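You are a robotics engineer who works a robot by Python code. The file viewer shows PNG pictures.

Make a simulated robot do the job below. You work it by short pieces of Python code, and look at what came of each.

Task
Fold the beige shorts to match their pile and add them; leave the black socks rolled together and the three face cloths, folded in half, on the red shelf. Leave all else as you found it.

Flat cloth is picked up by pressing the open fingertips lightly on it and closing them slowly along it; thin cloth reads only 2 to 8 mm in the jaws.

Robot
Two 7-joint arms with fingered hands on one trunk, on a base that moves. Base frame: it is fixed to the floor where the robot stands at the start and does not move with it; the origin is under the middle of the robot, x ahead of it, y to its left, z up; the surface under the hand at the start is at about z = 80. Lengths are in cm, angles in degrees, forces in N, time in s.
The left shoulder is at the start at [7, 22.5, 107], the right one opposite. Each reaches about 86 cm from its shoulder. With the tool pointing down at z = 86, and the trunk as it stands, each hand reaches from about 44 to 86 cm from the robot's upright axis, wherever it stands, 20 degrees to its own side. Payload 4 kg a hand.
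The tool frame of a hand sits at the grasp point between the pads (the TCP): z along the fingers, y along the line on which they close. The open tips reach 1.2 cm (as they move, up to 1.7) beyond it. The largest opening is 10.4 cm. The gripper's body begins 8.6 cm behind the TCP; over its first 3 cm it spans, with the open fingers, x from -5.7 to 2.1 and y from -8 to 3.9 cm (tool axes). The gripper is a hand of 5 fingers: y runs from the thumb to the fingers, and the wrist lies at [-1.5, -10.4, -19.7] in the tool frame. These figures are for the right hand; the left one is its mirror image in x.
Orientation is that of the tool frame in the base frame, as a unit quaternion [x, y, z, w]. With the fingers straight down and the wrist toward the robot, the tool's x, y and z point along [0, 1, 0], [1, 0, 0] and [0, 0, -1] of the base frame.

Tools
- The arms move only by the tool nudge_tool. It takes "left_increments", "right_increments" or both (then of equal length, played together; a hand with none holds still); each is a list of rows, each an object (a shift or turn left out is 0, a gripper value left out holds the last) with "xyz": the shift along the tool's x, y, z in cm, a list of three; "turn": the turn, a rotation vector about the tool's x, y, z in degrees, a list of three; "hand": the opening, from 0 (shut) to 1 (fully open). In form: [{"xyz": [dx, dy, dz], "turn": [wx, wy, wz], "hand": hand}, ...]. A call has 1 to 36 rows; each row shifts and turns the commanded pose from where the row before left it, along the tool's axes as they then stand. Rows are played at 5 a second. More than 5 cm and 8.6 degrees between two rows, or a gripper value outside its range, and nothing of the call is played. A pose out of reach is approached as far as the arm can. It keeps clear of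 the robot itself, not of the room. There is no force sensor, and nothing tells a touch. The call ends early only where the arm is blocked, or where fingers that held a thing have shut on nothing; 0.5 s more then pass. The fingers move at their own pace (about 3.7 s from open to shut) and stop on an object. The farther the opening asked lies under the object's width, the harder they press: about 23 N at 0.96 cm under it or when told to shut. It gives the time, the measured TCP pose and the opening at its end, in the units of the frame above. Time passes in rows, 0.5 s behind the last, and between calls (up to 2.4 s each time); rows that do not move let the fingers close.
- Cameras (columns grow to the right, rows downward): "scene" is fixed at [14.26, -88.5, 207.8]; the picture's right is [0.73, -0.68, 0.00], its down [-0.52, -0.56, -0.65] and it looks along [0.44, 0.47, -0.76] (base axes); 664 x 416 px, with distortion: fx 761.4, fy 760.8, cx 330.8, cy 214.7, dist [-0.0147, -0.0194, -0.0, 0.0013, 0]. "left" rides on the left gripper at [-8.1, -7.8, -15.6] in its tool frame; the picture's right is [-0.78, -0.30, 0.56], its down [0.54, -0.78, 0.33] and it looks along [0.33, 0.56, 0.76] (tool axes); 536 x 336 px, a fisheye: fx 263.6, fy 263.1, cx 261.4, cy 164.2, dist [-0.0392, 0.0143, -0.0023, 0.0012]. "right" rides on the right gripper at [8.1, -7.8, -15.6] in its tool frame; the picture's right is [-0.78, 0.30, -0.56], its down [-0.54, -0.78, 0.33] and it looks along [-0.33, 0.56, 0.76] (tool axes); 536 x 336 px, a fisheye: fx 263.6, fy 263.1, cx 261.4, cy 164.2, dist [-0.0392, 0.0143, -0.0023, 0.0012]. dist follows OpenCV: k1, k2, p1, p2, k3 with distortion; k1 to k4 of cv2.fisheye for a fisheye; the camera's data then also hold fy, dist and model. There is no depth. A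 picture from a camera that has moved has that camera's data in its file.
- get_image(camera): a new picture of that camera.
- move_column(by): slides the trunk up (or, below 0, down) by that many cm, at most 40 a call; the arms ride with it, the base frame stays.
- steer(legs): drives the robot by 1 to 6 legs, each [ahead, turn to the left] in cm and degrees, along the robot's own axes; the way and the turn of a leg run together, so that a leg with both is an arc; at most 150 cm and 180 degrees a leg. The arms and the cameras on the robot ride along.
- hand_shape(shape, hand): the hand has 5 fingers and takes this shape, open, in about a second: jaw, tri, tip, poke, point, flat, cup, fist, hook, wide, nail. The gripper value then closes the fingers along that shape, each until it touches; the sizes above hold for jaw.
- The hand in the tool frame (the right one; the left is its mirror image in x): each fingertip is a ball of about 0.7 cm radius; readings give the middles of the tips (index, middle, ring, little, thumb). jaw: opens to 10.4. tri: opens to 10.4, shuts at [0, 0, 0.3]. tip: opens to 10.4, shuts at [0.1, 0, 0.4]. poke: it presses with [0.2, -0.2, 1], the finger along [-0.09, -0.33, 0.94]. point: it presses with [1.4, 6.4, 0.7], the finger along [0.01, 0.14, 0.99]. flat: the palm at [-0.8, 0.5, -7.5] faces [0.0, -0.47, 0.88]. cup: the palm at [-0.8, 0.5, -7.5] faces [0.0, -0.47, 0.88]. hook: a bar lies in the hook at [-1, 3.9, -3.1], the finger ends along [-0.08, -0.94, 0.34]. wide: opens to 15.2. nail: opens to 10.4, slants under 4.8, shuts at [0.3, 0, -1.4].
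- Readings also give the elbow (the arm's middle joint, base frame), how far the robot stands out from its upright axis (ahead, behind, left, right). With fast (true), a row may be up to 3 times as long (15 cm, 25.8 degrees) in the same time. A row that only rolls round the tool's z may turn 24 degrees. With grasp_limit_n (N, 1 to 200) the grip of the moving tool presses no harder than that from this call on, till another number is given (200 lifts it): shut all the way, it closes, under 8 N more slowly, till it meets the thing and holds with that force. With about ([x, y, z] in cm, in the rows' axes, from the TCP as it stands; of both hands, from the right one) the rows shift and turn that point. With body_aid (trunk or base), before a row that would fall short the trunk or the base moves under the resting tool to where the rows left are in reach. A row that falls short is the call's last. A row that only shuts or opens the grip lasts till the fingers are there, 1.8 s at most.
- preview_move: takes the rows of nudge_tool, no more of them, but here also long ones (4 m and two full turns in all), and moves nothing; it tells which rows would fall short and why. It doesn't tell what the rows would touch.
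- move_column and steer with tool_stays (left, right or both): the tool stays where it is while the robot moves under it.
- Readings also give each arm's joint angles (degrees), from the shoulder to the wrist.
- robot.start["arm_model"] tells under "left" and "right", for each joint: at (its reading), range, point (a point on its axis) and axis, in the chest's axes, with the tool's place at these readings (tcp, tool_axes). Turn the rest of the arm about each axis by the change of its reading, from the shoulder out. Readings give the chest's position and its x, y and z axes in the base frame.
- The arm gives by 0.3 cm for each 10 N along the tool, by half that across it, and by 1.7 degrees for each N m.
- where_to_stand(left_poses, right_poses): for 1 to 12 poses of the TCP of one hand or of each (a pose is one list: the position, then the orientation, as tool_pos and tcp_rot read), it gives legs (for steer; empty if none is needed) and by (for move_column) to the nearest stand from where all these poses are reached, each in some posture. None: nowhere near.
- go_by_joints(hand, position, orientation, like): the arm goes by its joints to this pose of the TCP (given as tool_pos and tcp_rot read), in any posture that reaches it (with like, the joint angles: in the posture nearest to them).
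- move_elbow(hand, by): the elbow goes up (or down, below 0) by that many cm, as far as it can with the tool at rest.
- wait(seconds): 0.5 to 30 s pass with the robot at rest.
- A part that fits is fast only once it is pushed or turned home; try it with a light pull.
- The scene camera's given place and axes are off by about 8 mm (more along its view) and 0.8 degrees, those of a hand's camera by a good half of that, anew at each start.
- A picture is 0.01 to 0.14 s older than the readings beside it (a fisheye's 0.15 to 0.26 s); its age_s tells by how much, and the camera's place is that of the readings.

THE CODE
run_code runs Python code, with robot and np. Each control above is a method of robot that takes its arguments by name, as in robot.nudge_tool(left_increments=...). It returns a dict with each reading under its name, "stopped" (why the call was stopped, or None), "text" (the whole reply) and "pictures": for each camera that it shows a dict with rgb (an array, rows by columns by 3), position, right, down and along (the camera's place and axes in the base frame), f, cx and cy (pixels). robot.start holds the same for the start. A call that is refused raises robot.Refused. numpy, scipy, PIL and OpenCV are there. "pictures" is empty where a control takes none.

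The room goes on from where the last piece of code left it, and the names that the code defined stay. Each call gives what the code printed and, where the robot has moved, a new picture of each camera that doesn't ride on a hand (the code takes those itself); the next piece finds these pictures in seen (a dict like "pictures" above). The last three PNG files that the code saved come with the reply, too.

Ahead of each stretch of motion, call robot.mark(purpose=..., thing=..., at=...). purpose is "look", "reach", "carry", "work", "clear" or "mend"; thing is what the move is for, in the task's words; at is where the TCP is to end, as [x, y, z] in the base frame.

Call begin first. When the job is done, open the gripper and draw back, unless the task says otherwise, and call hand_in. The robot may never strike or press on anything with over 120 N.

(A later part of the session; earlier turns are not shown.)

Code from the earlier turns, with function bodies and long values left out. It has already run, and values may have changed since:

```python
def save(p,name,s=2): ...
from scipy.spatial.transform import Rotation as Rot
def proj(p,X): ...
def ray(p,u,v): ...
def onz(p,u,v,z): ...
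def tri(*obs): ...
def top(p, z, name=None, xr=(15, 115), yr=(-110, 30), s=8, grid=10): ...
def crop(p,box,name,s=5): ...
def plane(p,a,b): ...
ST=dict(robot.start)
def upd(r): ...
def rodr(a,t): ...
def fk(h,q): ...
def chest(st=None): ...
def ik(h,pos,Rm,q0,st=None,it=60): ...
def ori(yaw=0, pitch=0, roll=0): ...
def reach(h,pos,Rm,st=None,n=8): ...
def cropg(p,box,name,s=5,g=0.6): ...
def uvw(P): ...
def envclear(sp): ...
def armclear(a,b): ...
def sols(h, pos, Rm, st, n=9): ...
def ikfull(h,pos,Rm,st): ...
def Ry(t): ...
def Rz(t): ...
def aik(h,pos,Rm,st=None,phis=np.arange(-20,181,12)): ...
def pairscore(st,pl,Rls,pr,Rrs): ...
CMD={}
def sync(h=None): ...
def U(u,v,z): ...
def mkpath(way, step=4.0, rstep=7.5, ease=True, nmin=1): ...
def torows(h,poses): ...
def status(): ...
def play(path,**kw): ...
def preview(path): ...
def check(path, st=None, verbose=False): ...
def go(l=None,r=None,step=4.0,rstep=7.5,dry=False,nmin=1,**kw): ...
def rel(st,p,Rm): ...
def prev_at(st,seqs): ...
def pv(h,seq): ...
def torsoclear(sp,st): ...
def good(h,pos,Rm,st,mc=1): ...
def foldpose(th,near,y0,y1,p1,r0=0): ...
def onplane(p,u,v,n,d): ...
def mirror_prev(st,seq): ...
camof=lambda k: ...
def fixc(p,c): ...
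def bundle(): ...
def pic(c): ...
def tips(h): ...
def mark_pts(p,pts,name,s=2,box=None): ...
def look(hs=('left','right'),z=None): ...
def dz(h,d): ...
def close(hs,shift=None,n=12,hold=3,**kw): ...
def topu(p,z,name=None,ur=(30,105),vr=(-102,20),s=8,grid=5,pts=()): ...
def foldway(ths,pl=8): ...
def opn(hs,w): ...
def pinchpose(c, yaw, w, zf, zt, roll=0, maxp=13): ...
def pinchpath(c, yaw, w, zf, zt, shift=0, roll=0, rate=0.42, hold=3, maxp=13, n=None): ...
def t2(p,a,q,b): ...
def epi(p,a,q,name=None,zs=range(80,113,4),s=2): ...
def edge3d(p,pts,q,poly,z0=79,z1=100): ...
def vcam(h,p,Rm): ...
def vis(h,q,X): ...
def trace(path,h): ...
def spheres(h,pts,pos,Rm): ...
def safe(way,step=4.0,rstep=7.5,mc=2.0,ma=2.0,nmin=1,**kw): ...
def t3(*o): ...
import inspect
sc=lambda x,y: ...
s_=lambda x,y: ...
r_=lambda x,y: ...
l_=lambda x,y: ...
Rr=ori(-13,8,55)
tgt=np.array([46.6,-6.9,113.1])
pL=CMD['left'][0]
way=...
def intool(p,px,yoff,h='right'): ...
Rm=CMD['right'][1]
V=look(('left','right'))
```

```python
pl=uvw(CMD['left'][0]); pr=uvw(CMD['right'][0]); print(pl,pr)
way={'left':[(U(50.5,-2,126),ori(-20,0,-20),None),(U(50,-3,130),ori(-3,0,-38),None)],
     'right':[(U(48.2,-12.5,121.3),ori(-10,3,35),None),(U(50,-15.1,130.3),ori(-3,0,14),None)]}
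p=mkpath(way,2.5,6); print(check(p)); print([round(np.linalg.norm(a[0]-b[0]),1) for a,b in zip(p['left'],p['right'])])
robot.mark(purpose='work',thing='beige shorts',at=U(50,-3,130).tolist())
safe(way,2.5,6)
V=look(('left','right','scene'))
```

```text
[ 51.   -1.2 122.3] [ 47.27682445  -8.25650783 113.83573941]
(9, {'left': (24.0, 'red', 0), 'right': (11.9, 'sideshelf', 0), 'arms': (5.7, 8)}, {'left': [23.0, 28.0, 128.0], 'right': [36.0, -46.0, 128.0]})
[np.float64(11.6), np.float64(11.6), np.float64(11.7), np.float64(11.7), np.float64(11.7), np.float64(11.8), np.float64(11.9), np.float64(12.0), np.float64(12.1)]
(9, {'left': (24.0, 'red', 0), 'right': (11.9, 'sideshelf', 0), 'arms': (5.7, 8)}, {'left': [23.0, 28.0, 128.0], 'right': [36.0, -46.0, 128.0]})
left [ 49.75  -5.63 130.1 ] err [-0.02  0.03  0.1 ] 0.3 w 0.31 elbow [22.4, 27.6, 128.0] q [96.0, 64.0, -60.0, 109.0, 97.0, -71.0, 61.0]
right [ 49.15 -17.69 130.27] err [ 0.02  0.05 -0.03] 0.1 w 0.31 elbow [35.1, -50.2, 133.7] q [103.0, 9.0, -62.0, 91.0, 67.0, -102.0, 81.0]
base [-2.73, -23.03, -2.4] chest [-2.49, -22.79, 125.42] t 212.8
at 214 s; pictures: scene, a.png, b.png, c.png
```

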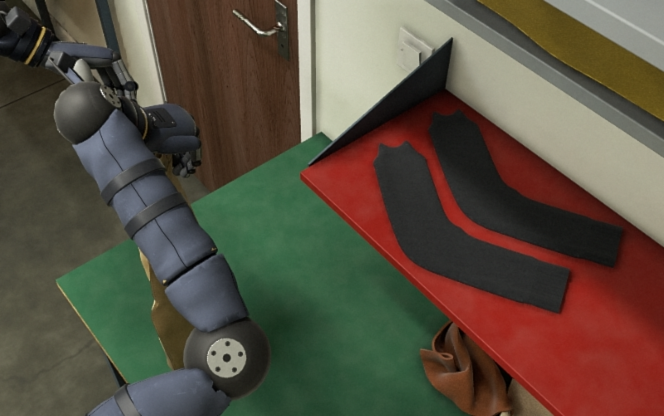

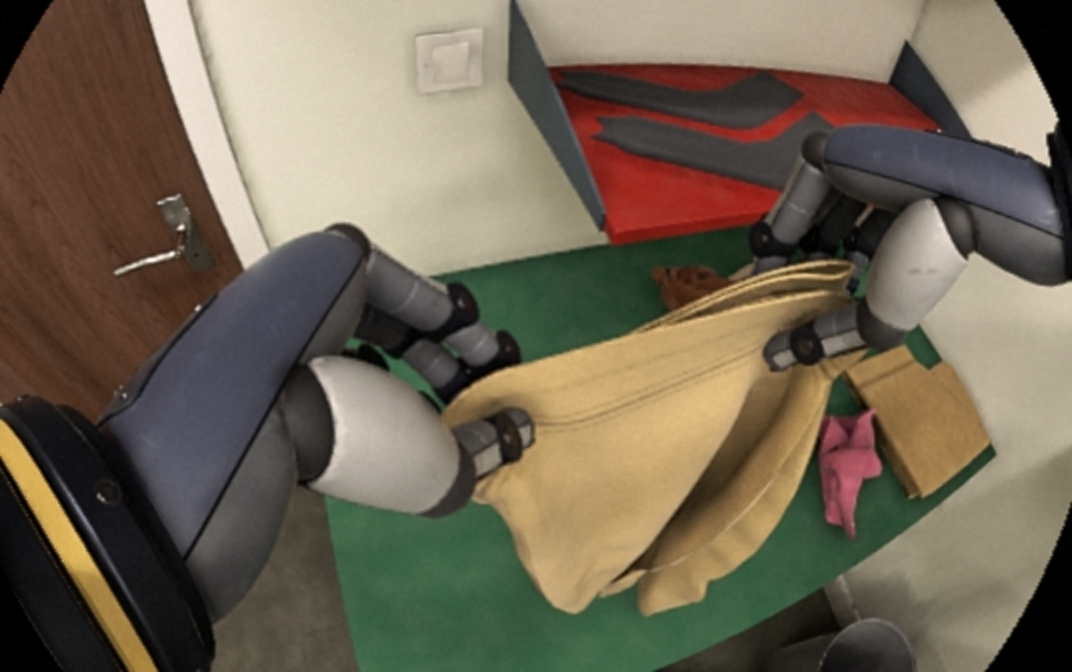

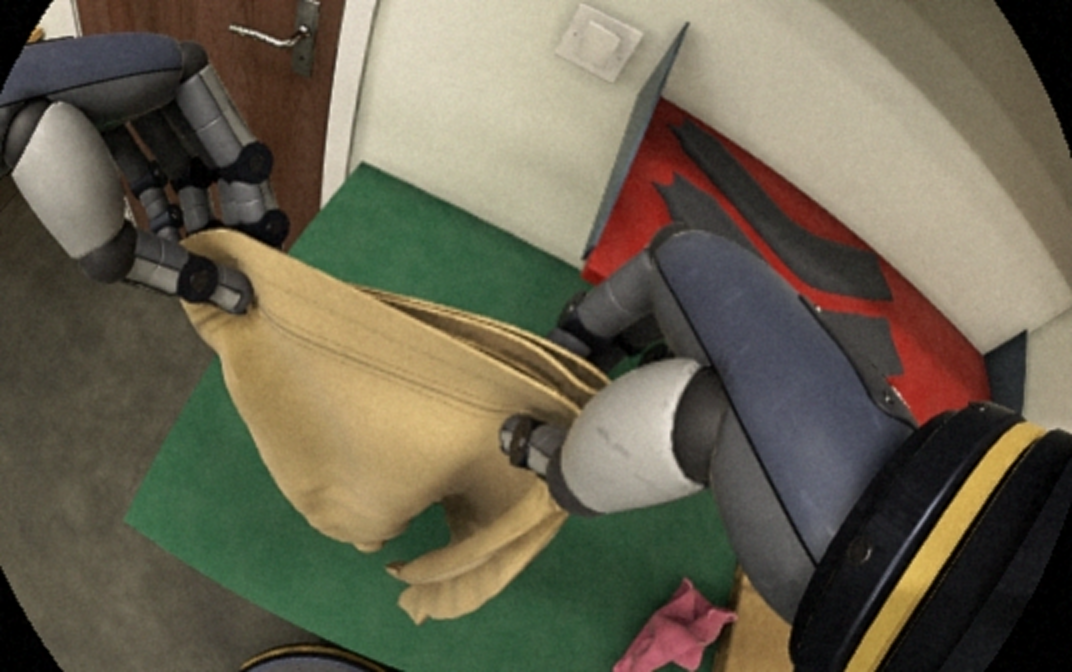

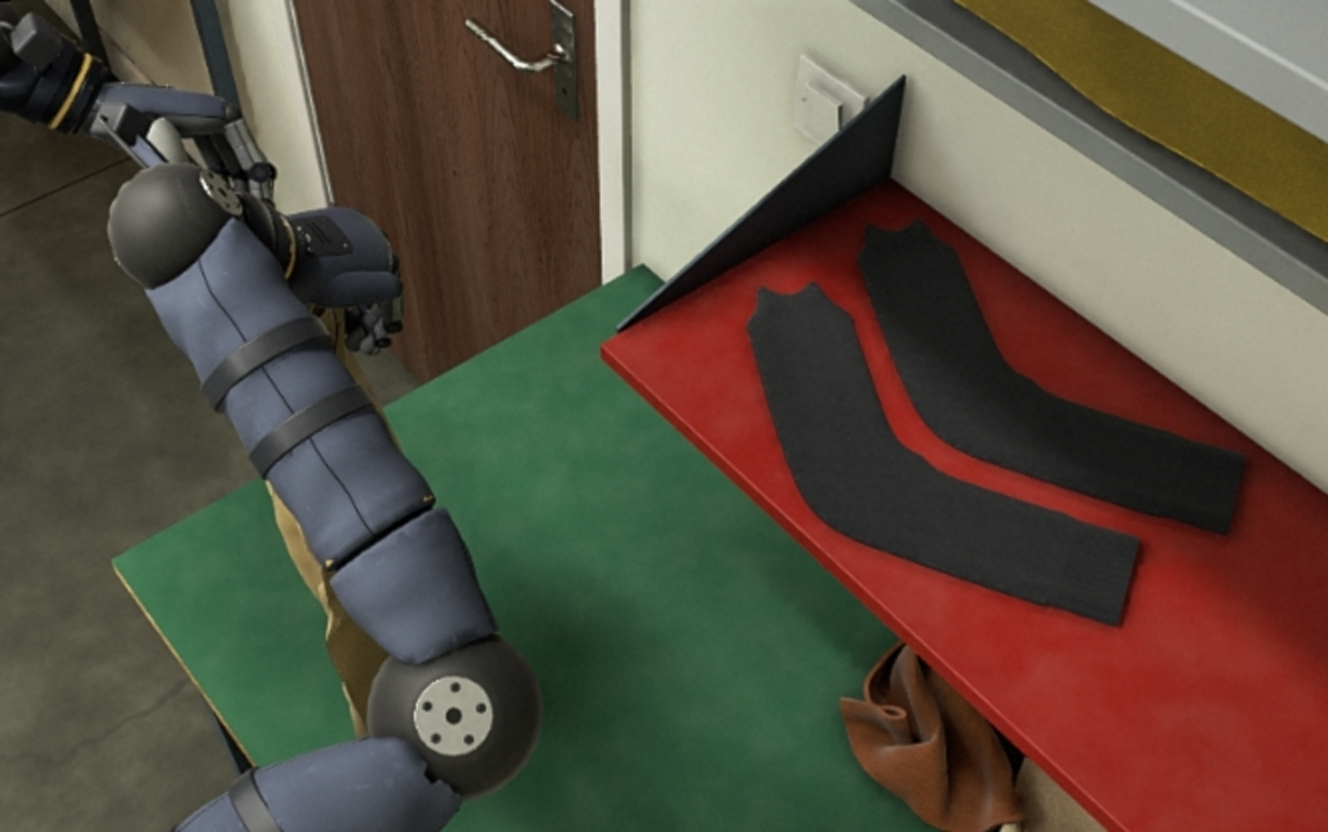

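```python
cropg(V['left'],(225,130,445,320),'a.png',5,0.8); cropg(V['right'],(80,130,310,325),'b.png',5,0.8)
L_,R_=V['left'],V['right']
print(t2(L_,(600,595),R_,(390,570)),t2(L_,(643,612),R_,(415,622)),t2(L_,(575,612),R_,(368,550)))
```

```text
(array([ 47.7, -18.8,  61. ]), 0.17) (array([ 41.6, -26.4,  54.7]), 0.94) (array([ 47.7, -14.1,  62.7]), 1.34)
at 214 s; pictures: a.png, b.png
```

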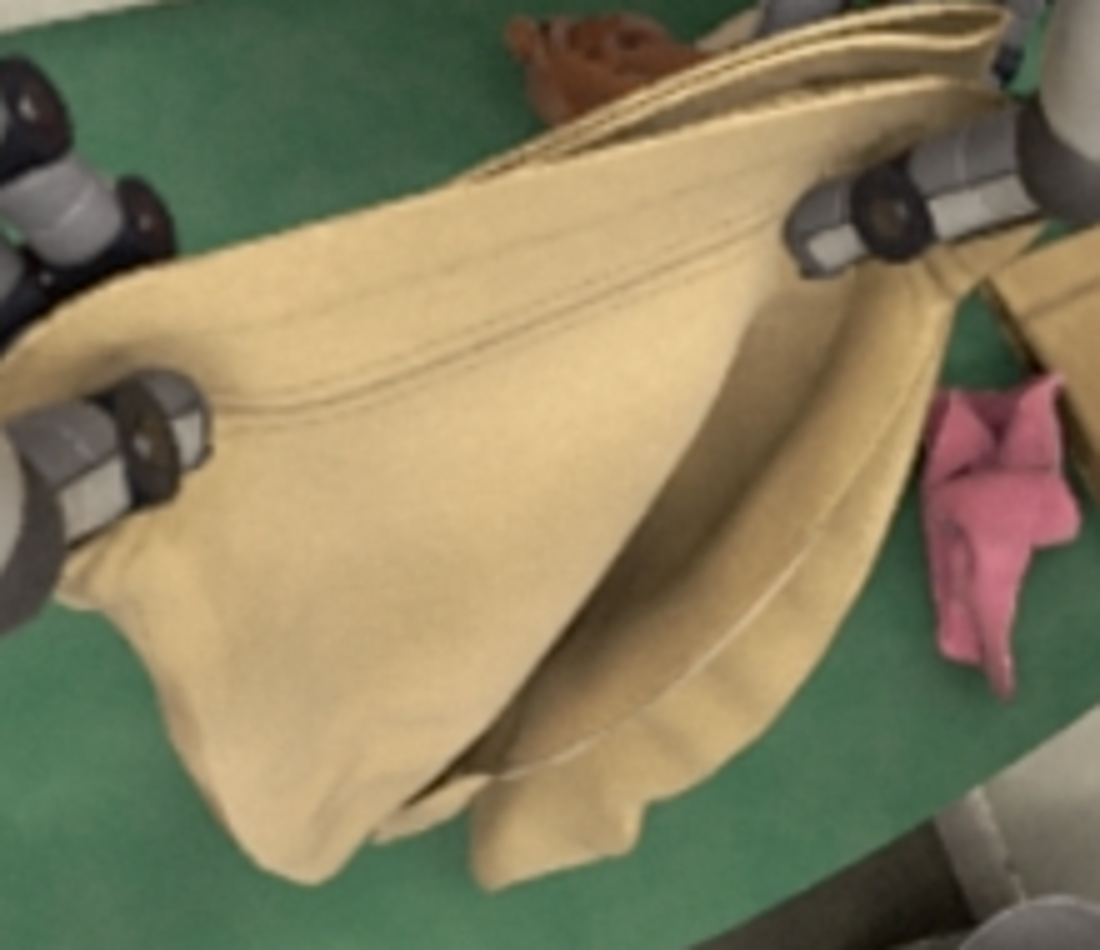

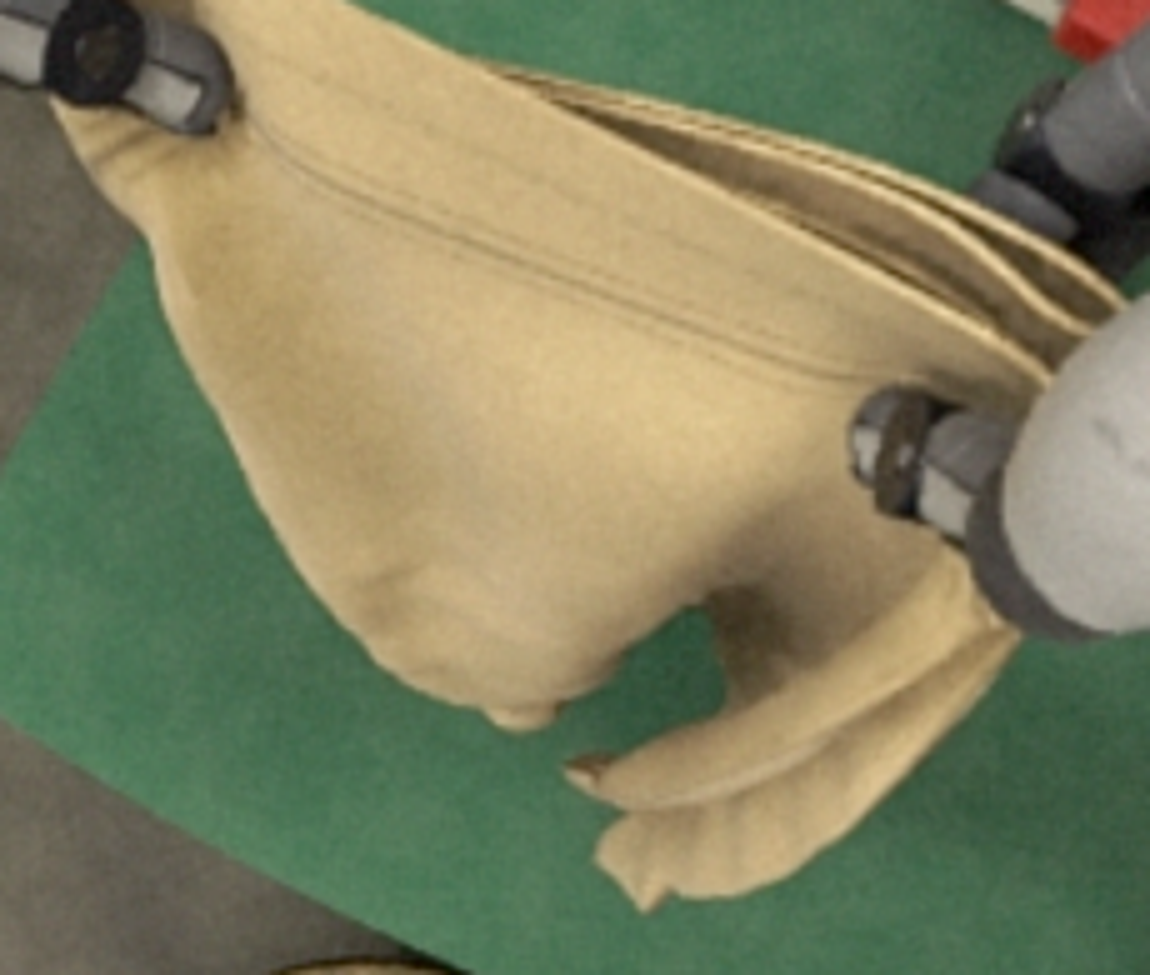

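```python
def oz(p,px,z): return uvw(onz(p,px[0]/2-.25,px[1]/2-.25,z)).round(1)
for n,px in dict(Aout=(388,568),Bout=(418,624),Bout2=(398,602),bulge=(368,551),valley=(442,500),v2=(452,545),left=(310,525)).items(): print(n,oz(R_,px,87),oz(R_,px,100))
for n,px in dict(Aout=(600,595),Bout=(645,614),B2=(704,602),bulge=(572,612)).items(): print('L',n,oz(L_,px,87),oz(L_,px,100))
print(uvw(L_['position']),uvw(R_['position']))
```

```text
Aout [ 46.1 -16.3  87. ] [ 45.3 -15.2 100. ]
Bout [ 41.2 -21.7  87. ] [ 41.4 -19.5 100. ]
Bout2 [ 42.8 -18.7  87. ] [ 42.7 -17.1 100. ]
bulge [ 47.  -13.5  87. ] [ 46. -13. 100.]
valley [ 56.2 -19.2  87. ] [ 53.3 -17.5 100. ]
v2 [ 51.6 -22.2  87. ] [ 49.6 -19.8 100. ]
left [46.9 -6.4 87. ] [ 45.9  -7.4 100. ]
L Aout [ 46.1 -13.2  87. ] [ 45.2 -10.4 100. ]
L Bout [ 42.  -17.2  87. ] [ 42.  -13.5 100. ]
L B2 [ 40.5 -24.4  87. ] [ 40.8 -19.1 100. ]
L bulge [45.2 -9.5 87. ] [ 44.5  -7.5 100. ]
[ 41.96405177  -0.25631123 146.78136554] [ 42.39595891 -11.29839456 147.69382545]
at 214 s; pictures: none, as the robot has not moved
```

```python
way={'left':[(U(50,-3.2,131.5),ori(-3,0,-22),None)],'right':[(U(50,-15.0,128.2),ori(0,0,30),None)]}
safe(way,1.5,4)
V=look(('left','right','scene'))
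```

```text
(6, {'left': (29.1, 'red', 0), 'right': (7.7, 'sideshelf', 5), 'arms': (5.7, 0)}, {'left': [26.0, 25.0, 131.0], 'right': [35.0, -55.0, 128.0]})
left [ 49.71  -5.8  131.56] err [-0.05  0.06  0.06] 0.2 w 0.31 elbow [25.8, 24.7, 131.4] q [104.0, 56.0, -63.0, 105.0, 91.0, -87.0, 60.0]
right [ 49.17 -17.53 128.26] err [0.04 0.11 0.06] 0.3 w 0.31 elbow [34.9, -55.3, 129.0] q [94.0, 18.0, -60.0, 102.0, 67.0, -88.0, 87.0]
base [-2.73, -23.03, -2.4] chest [-2.52, -22.77, 125.46] t 218.7
at 220 s; pictures: scene, a.png, b.png, c.png
```

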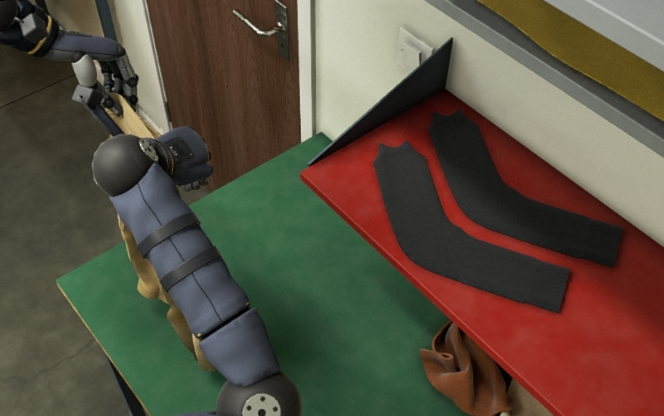

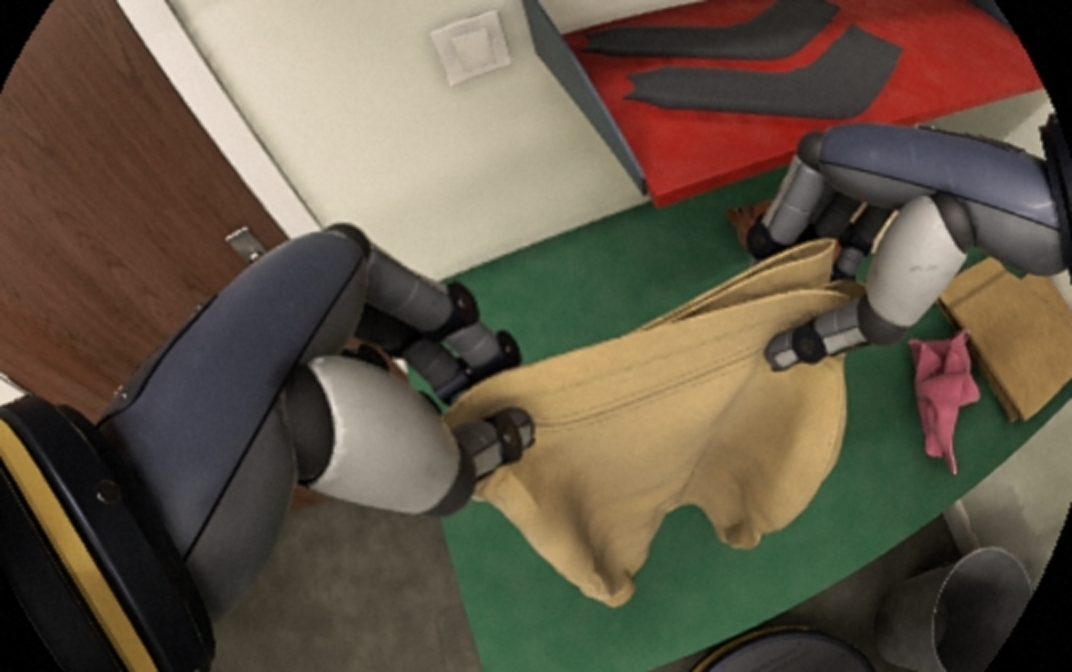

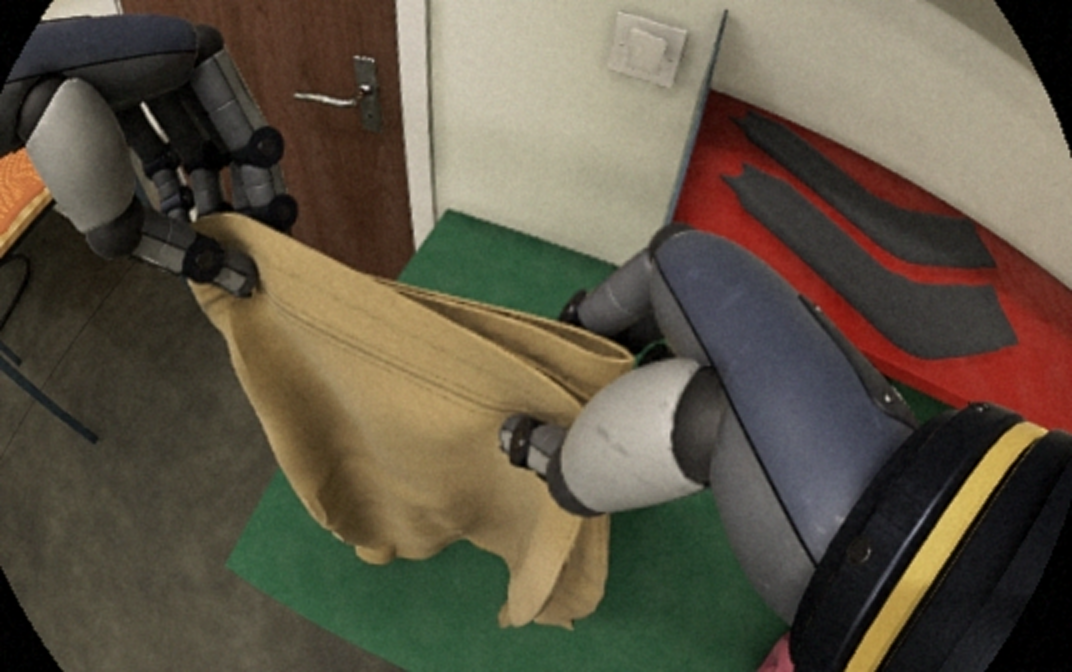

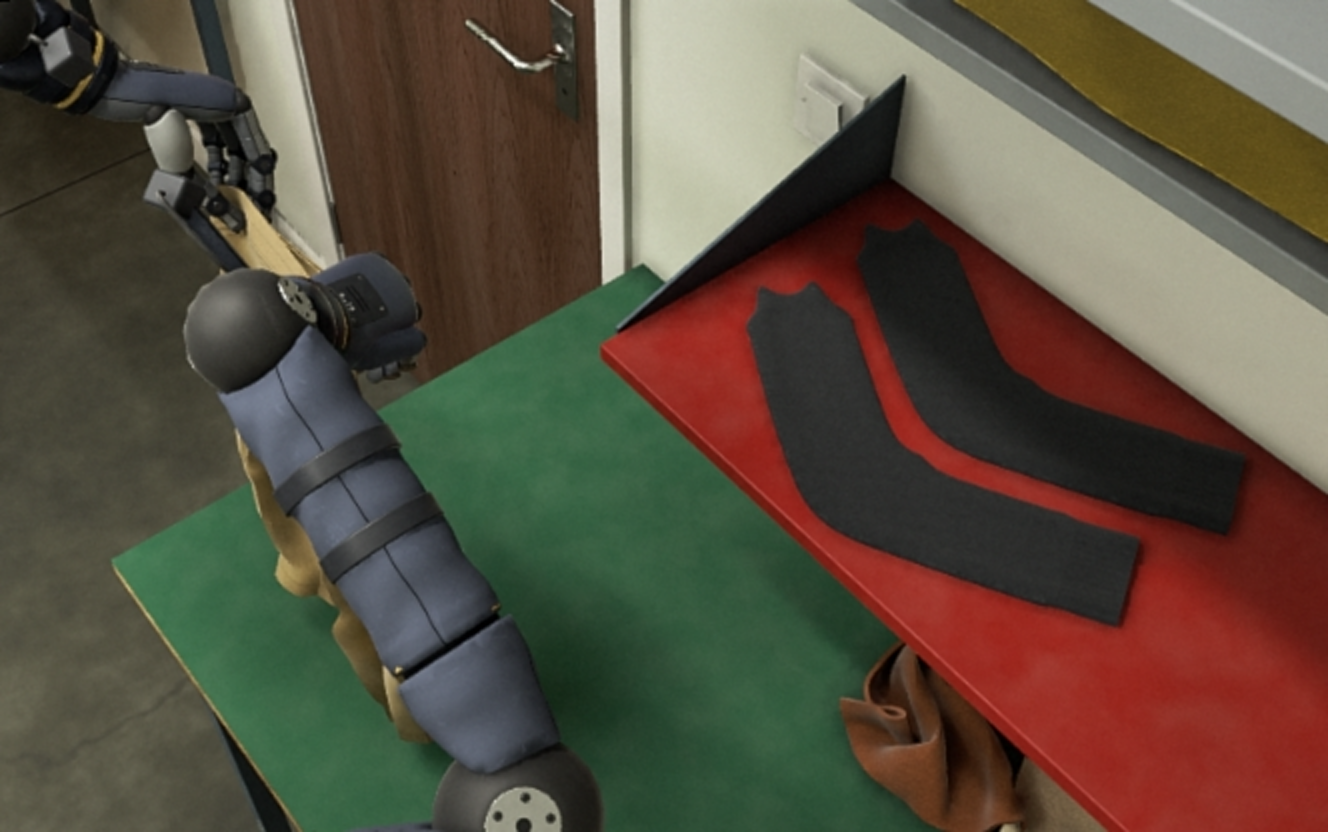

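```python
L_,R_,Sn=V['left'],V['right'],V['scene']
cropg(V['left'],(225,130,445,320),'a.png',5,0.8); cropg(V['right'],(100,140,320,330),'b.png',5,0.8); cropg(Sn,(100,190,240,390),'c.png',5,0.8)
for n,px in dict(Aout=(500,625),Bout=(573,630),Bout2=(605,590),bulge=(372,563),valley=(462,540),left=(325,520)).items(): print(n,oz(R_,px,86),oz(R_,px,100))
for n,px in dict(Aout=(745,548),val=(690,505),bulge=(620,606)).items(): print('L',n,oz(L_,px,86),oz(L_,px,100))
for px in [(400,740),(277,580),(335,635),(300,596)]: print('S',oz(Sn,px,86),oz(Sn,px,100))
```

```text
Aout [ 44.3 -18.2  86. ] [ 43.9 -17.8 100. ]
Bout [ 46.5 -26.   86. ] [ 45.5 -23.8 100. ]
Bout2 [ 52.1 -27.9  86. ] [ 49.9 -25.3 100. ]
bulge [45.2 -2.4 86. ] [ 44.6  -5.7 100. ]
valley [ 52.  -10.7  86. ] [ 49.8 -12.  100. ]
left [47.3  4.9 86. ] [ 46.2  -0.1 100. ]
L Aout [ 44.2 -18.4  86. ] [ 43.7 -15.4 100. ]
L val [ 52.  -14.5  86. ] [ 49.7 -12.4 100. ]
L bulge [43.9 -2.6 86. ] [ 43.4  -3.2 100. ]
S [ 44.7 -22.1  86. ] [ 41.7 -29.7 100. ]
S [45.2 -0.1 86. ] [ 42.2 -10.1 100. ]
S [46.1 -9.  86. ] [ 43. -18. 100.]
S [45.9 -3.1 86. ] [ 42.8 -12.8 100. ]
at 220 s; pictures: a.png, b.png, c.png
```

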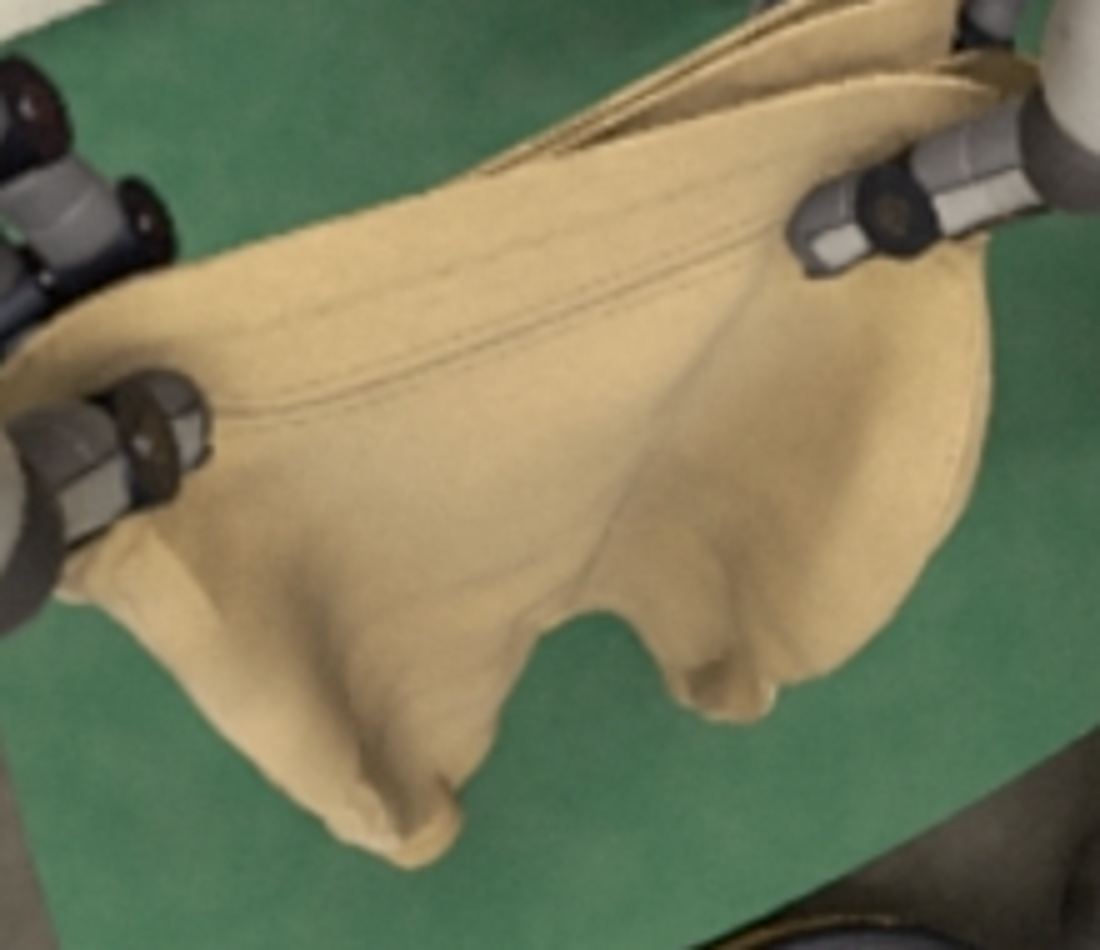

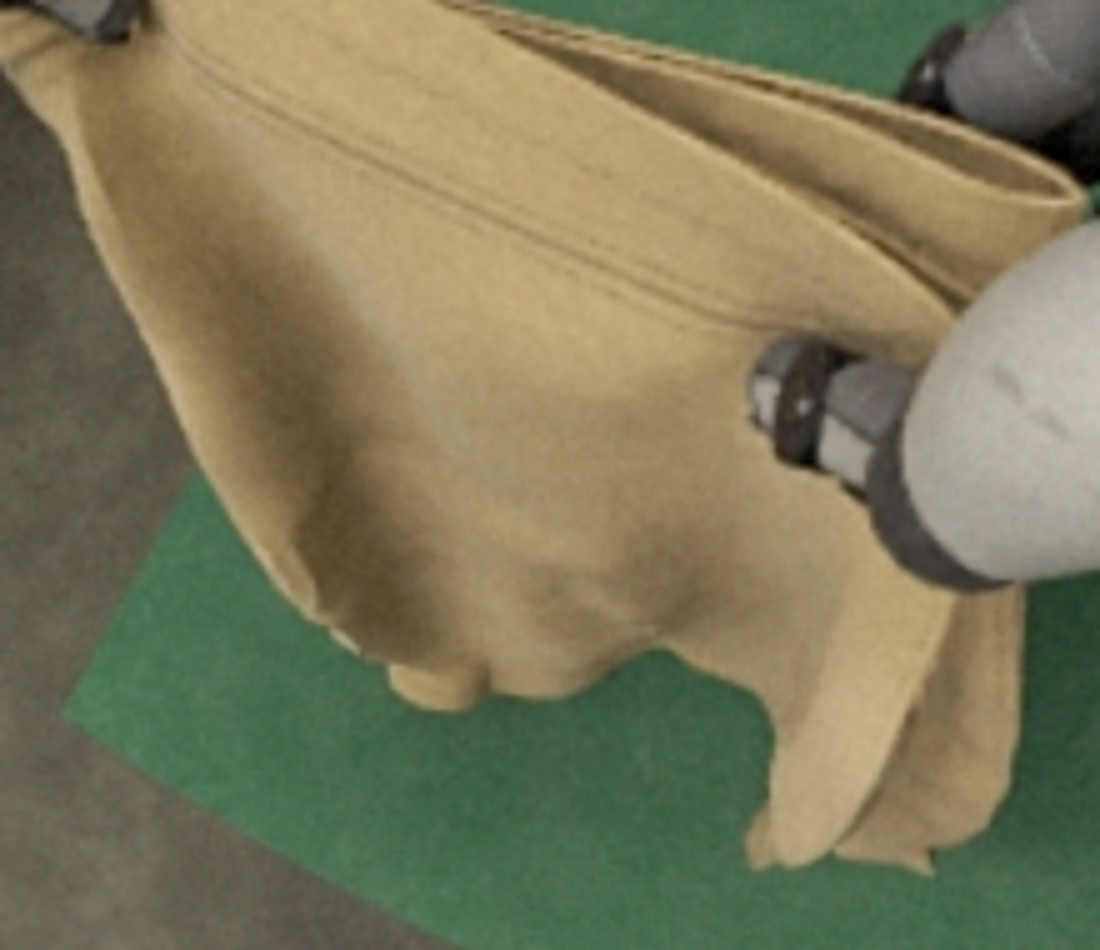

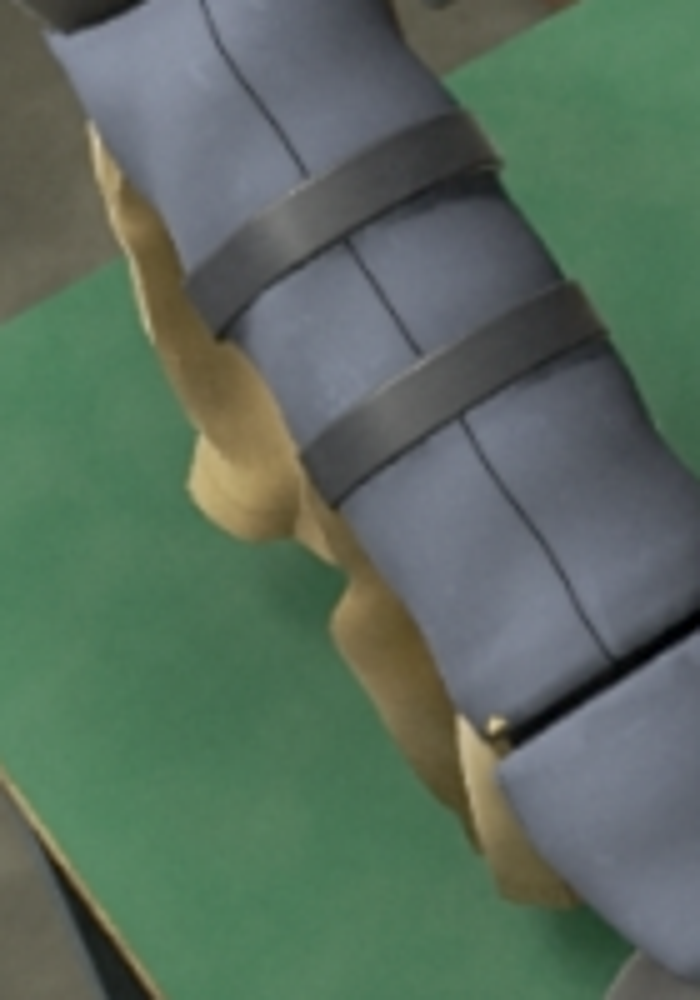

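```python
def band(u,v,z,tilt,pitch=0,curl=0,yaw=-3,D=12.2):
    a=np.radians(tilt); c=U(u,v,z); y=np.radians(yaw)
    e=np.array([-np.sin(y)*np.cos(a),np.cos(y)*np.cos(a),np.sin(a)])*D/2
    Rb=ori(yaw,0,tilt)@Rot.from_euler('x',-pitch,degrees=True).as_matrix()
    f=lambda roll,cu: Rb@Rot.from_euler('z',cu,degrees=True).as_matrix()@Rot.from_euler('y',roll,degrees=True).as_matrix()
    return (c+e,f(-38,curl),None),(c-e,f(14,-curl),None)
def bw(*a):
    o=[band(*x) for x in a]; return {'left':[x[0] for x in o],'right':[x[1] for x in o]}
l,r=band(50,-9.1,129.85,15.6); print(l[0],r[0],np.degrees(Rot.from_matrix(l[1]@CMD['left'][1].T).magnitude()),np.degrees(Rot.from_matrix(r[1]@CMD['right'][1].T).magnitude()))
l,r=band(50,-9.1,129.85,0,0,15); print(l[1][:,1],r[1][:,1])
way=bw((63,0,128.5,14,10,12),(56,0,120,13,15,12),(44,0,111,10,25,10),(32,0,104,6,25,5),(29,0,103,3,10,0),(36,0,100,0,-10,0),(46,0,93,0,-25,0),(52,0,87,0,-35,0))
p=mkpath(way,4,7.5); print(check(p)); print(preview(p))
for cz in (118,112,106): print(cz,check(p,st=(-2.73,-23.03,-2.4,cz)))
```

```text
[ 49.75247576  -5.88024016 131.49041091] [ 49.13749775 -17.61471971 128.20958909] 0.4000000000000024 3.026543150891724
[ 0.95105652 -0.30901699  0.        ] [0.9781476  0.20791169 0.        ]
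(26, {'left': (5.8, 'table', 25), 'right': (7.1, 'table', 25), 'arms': (5.8, 17), 'left_unreach': (0.4, 16)}, {'left': [22.0, 22.0, 108.0], 'right': [33.0, -38.0, 113.0]})
right hand would fall short: row 15, 16, 17 (row 15: the arm would meet the robot's body; short by 1.0 cm and 0.0 degrees; another posture of the arm reaches the last pose; with body_aid the robot looks for a place from which the rows are in reach)
left fingertips at the last pose, as now bent (base frame): [[53.2, 2.4, 86.4], [52.4, 4.0, 85.7], [51.6, 5.6, 85.4], [51.9, 7.5, 85.3], [52.0, 3.2, 87.2]]
right fingertips at the last pose, as now bent (base frame): [[52.3, -8.5, 86.2], [51.8, -9.9, 86.0], [51.3, -11.5, 86.2], [51.9, -13.3, 86.9], [51.1, -8.9, 87.2]]
118 (26, {'left': (5.8, 'table', 25), 'right': (7.1, 'table', 25), 'arms': (5.8, 17), 'left_unreach': (1.4, 16)}, {'left': [23.0, 25.0, 108.0], 'right': [35.0, -40.0, 109.0]})
112 (26, {'left': (5.8, 'table', 25), 'right': (7.1, 'table', 25), 'arms': (5.8, 17), 'left_unreach': (1.1, 16)}, {'left': [23.0, 26.0, 103.0], 'right': [35.0, -40.0, 106.0]})
106 (26, {'left': (5.8, 'table', 25), 'right': (7.1, 'table', 25), 'arms': (5.8, 17), 'left_unreach': (0.3, 4)}, {'left': [24.0, 25.0, 98.0], 'right': [36.0, -40.0, 103.0]})
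at 222 s; pictures: scene
```

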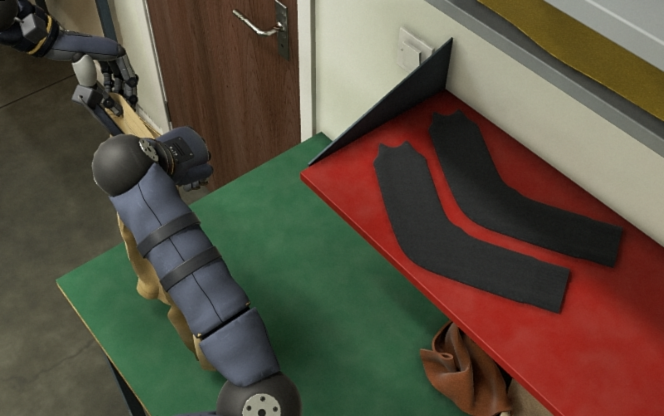

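```python
robot.mark(purpose='work',thing='beige shorts',at=U(64,-3,128).tolist())
safe(bw((64,-3,127.5,13,12,16)),3,6)
V=look(('left','right','scene'))
```

```text
(7, {'left': (26.9, 'red', 4), 'right': (7.5, 'sideshelf', 0), 'arms': (6.5, 0)}, {'left': [30.0, 21.0, 129.0], 'right': [36.0, -49.0, 128.0]})
left [ 64.04  -0.39 128.85] err [-0.02  0.08 -0.02] 0.3 w 0.31 elbow [30.2, 21.0, 129.01] q [96.0, 46.0, -62.0, 68.0, 98.0, -75.0, 11.0]
right [ 63.47 -12.34 126.12] err [ 0.03 -0.   -0.01] 0.1 w 0.31 elbow [36.3, -48.6, 128.1] q [93.0, 6.0, -66.0, 72.0, 58.0, -64.0, 59.0]
base [-2.73, -23.03, -2.4] chest [-2.5, -22.77, 125.45] t 224.2
at 226 s; pictures: scene, a.png, b.png, c.png
```

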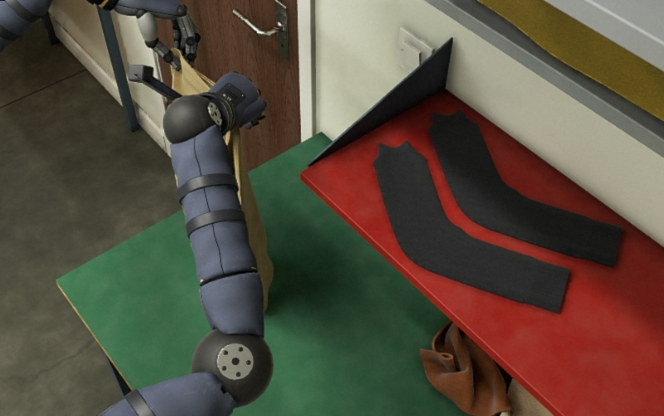

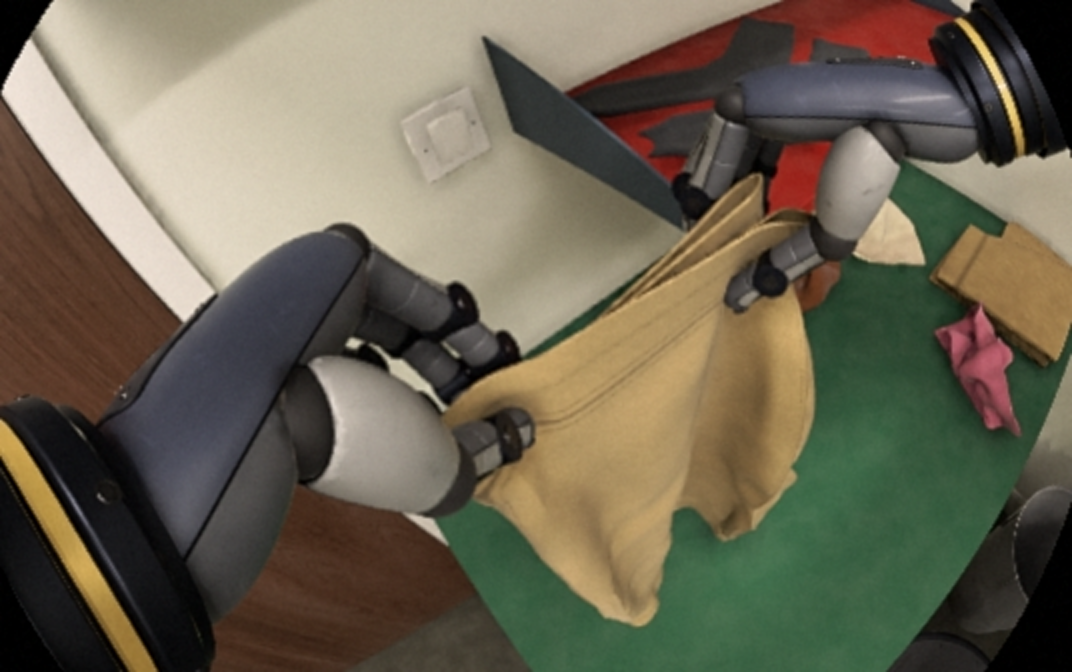

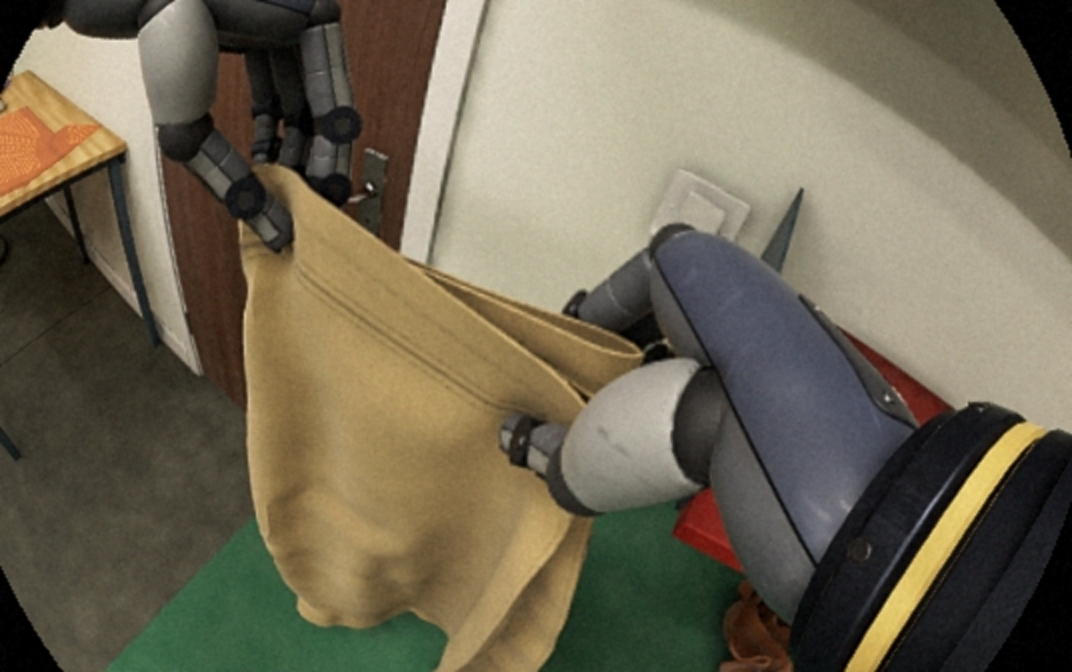

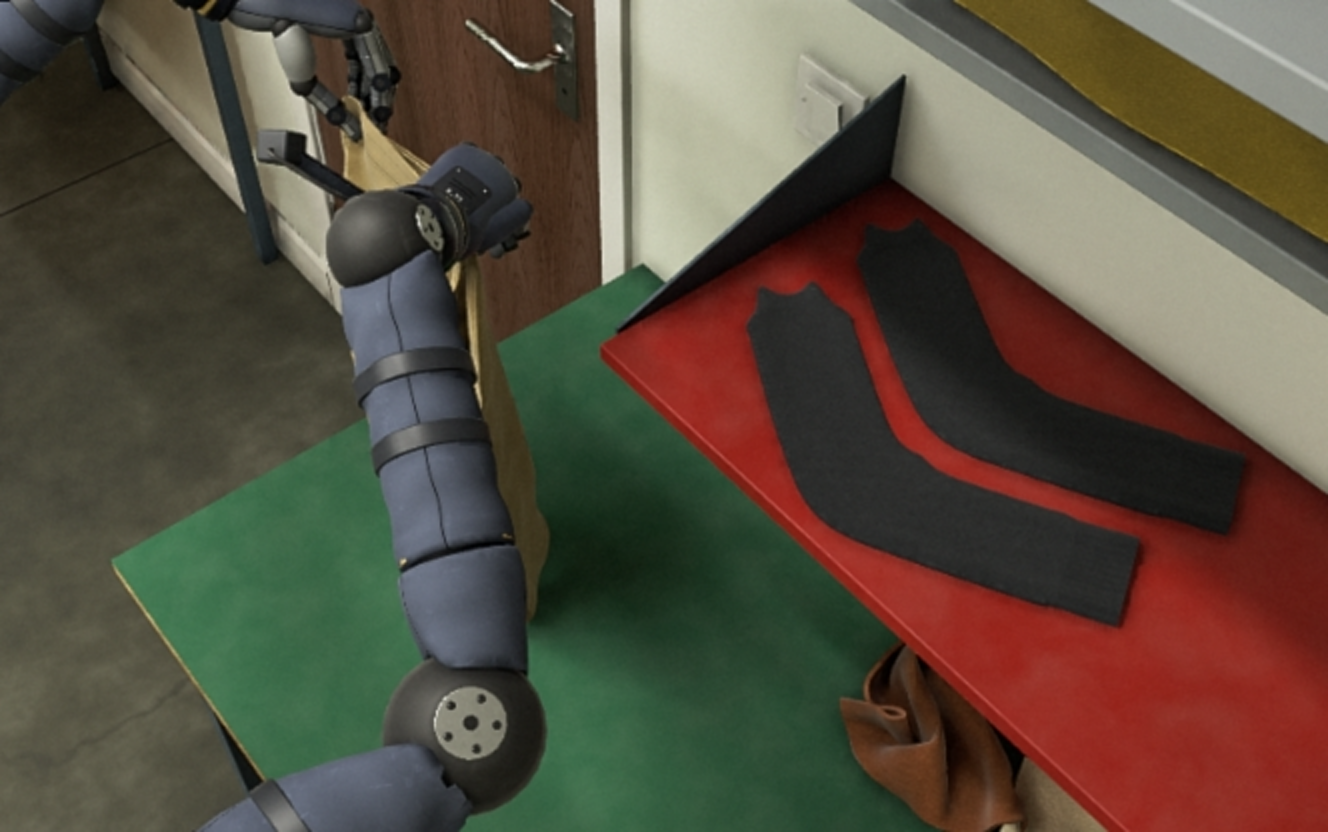

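```python
L_,R_,Sn=V['left'],V['right'],V['scene']
cropg(V['left'],(225,130,445,330),'a.png',5,0.8); cropg(V['right'],(100,150,320,336),'b.png',5,0.8); cropg(Sn,(220,200,320,340),'c.png',6,0.8)
print(t2(Sn,(535,622),L_,(752,530)),t2(Sn,(535,622),L_,(724,541)),t2(Sn,(549,535),L_,(796,475)))
print(t2(R_,(308,618),L_,(640,625)),t2(R_,(435,671),L_,(724,541)),t2(R_,(410,612),L_,(685,507)))
```

```text
(array([ 62.5, -15.6,  78.8]), 1.4) (array([ 64.4, -13.1,  74.1]), 1.13) (array([ 62.4, -18.2,  95.5]), 2.37)
(array([60.4,  3. , 79.3]), 0.78) (array([ 63.2, -12.2,  76.7]), 0.31) (array([64.8, -7.2, 95.1]), 0.89)
at 226 s; pictures: a.png, b.png, c.png
```

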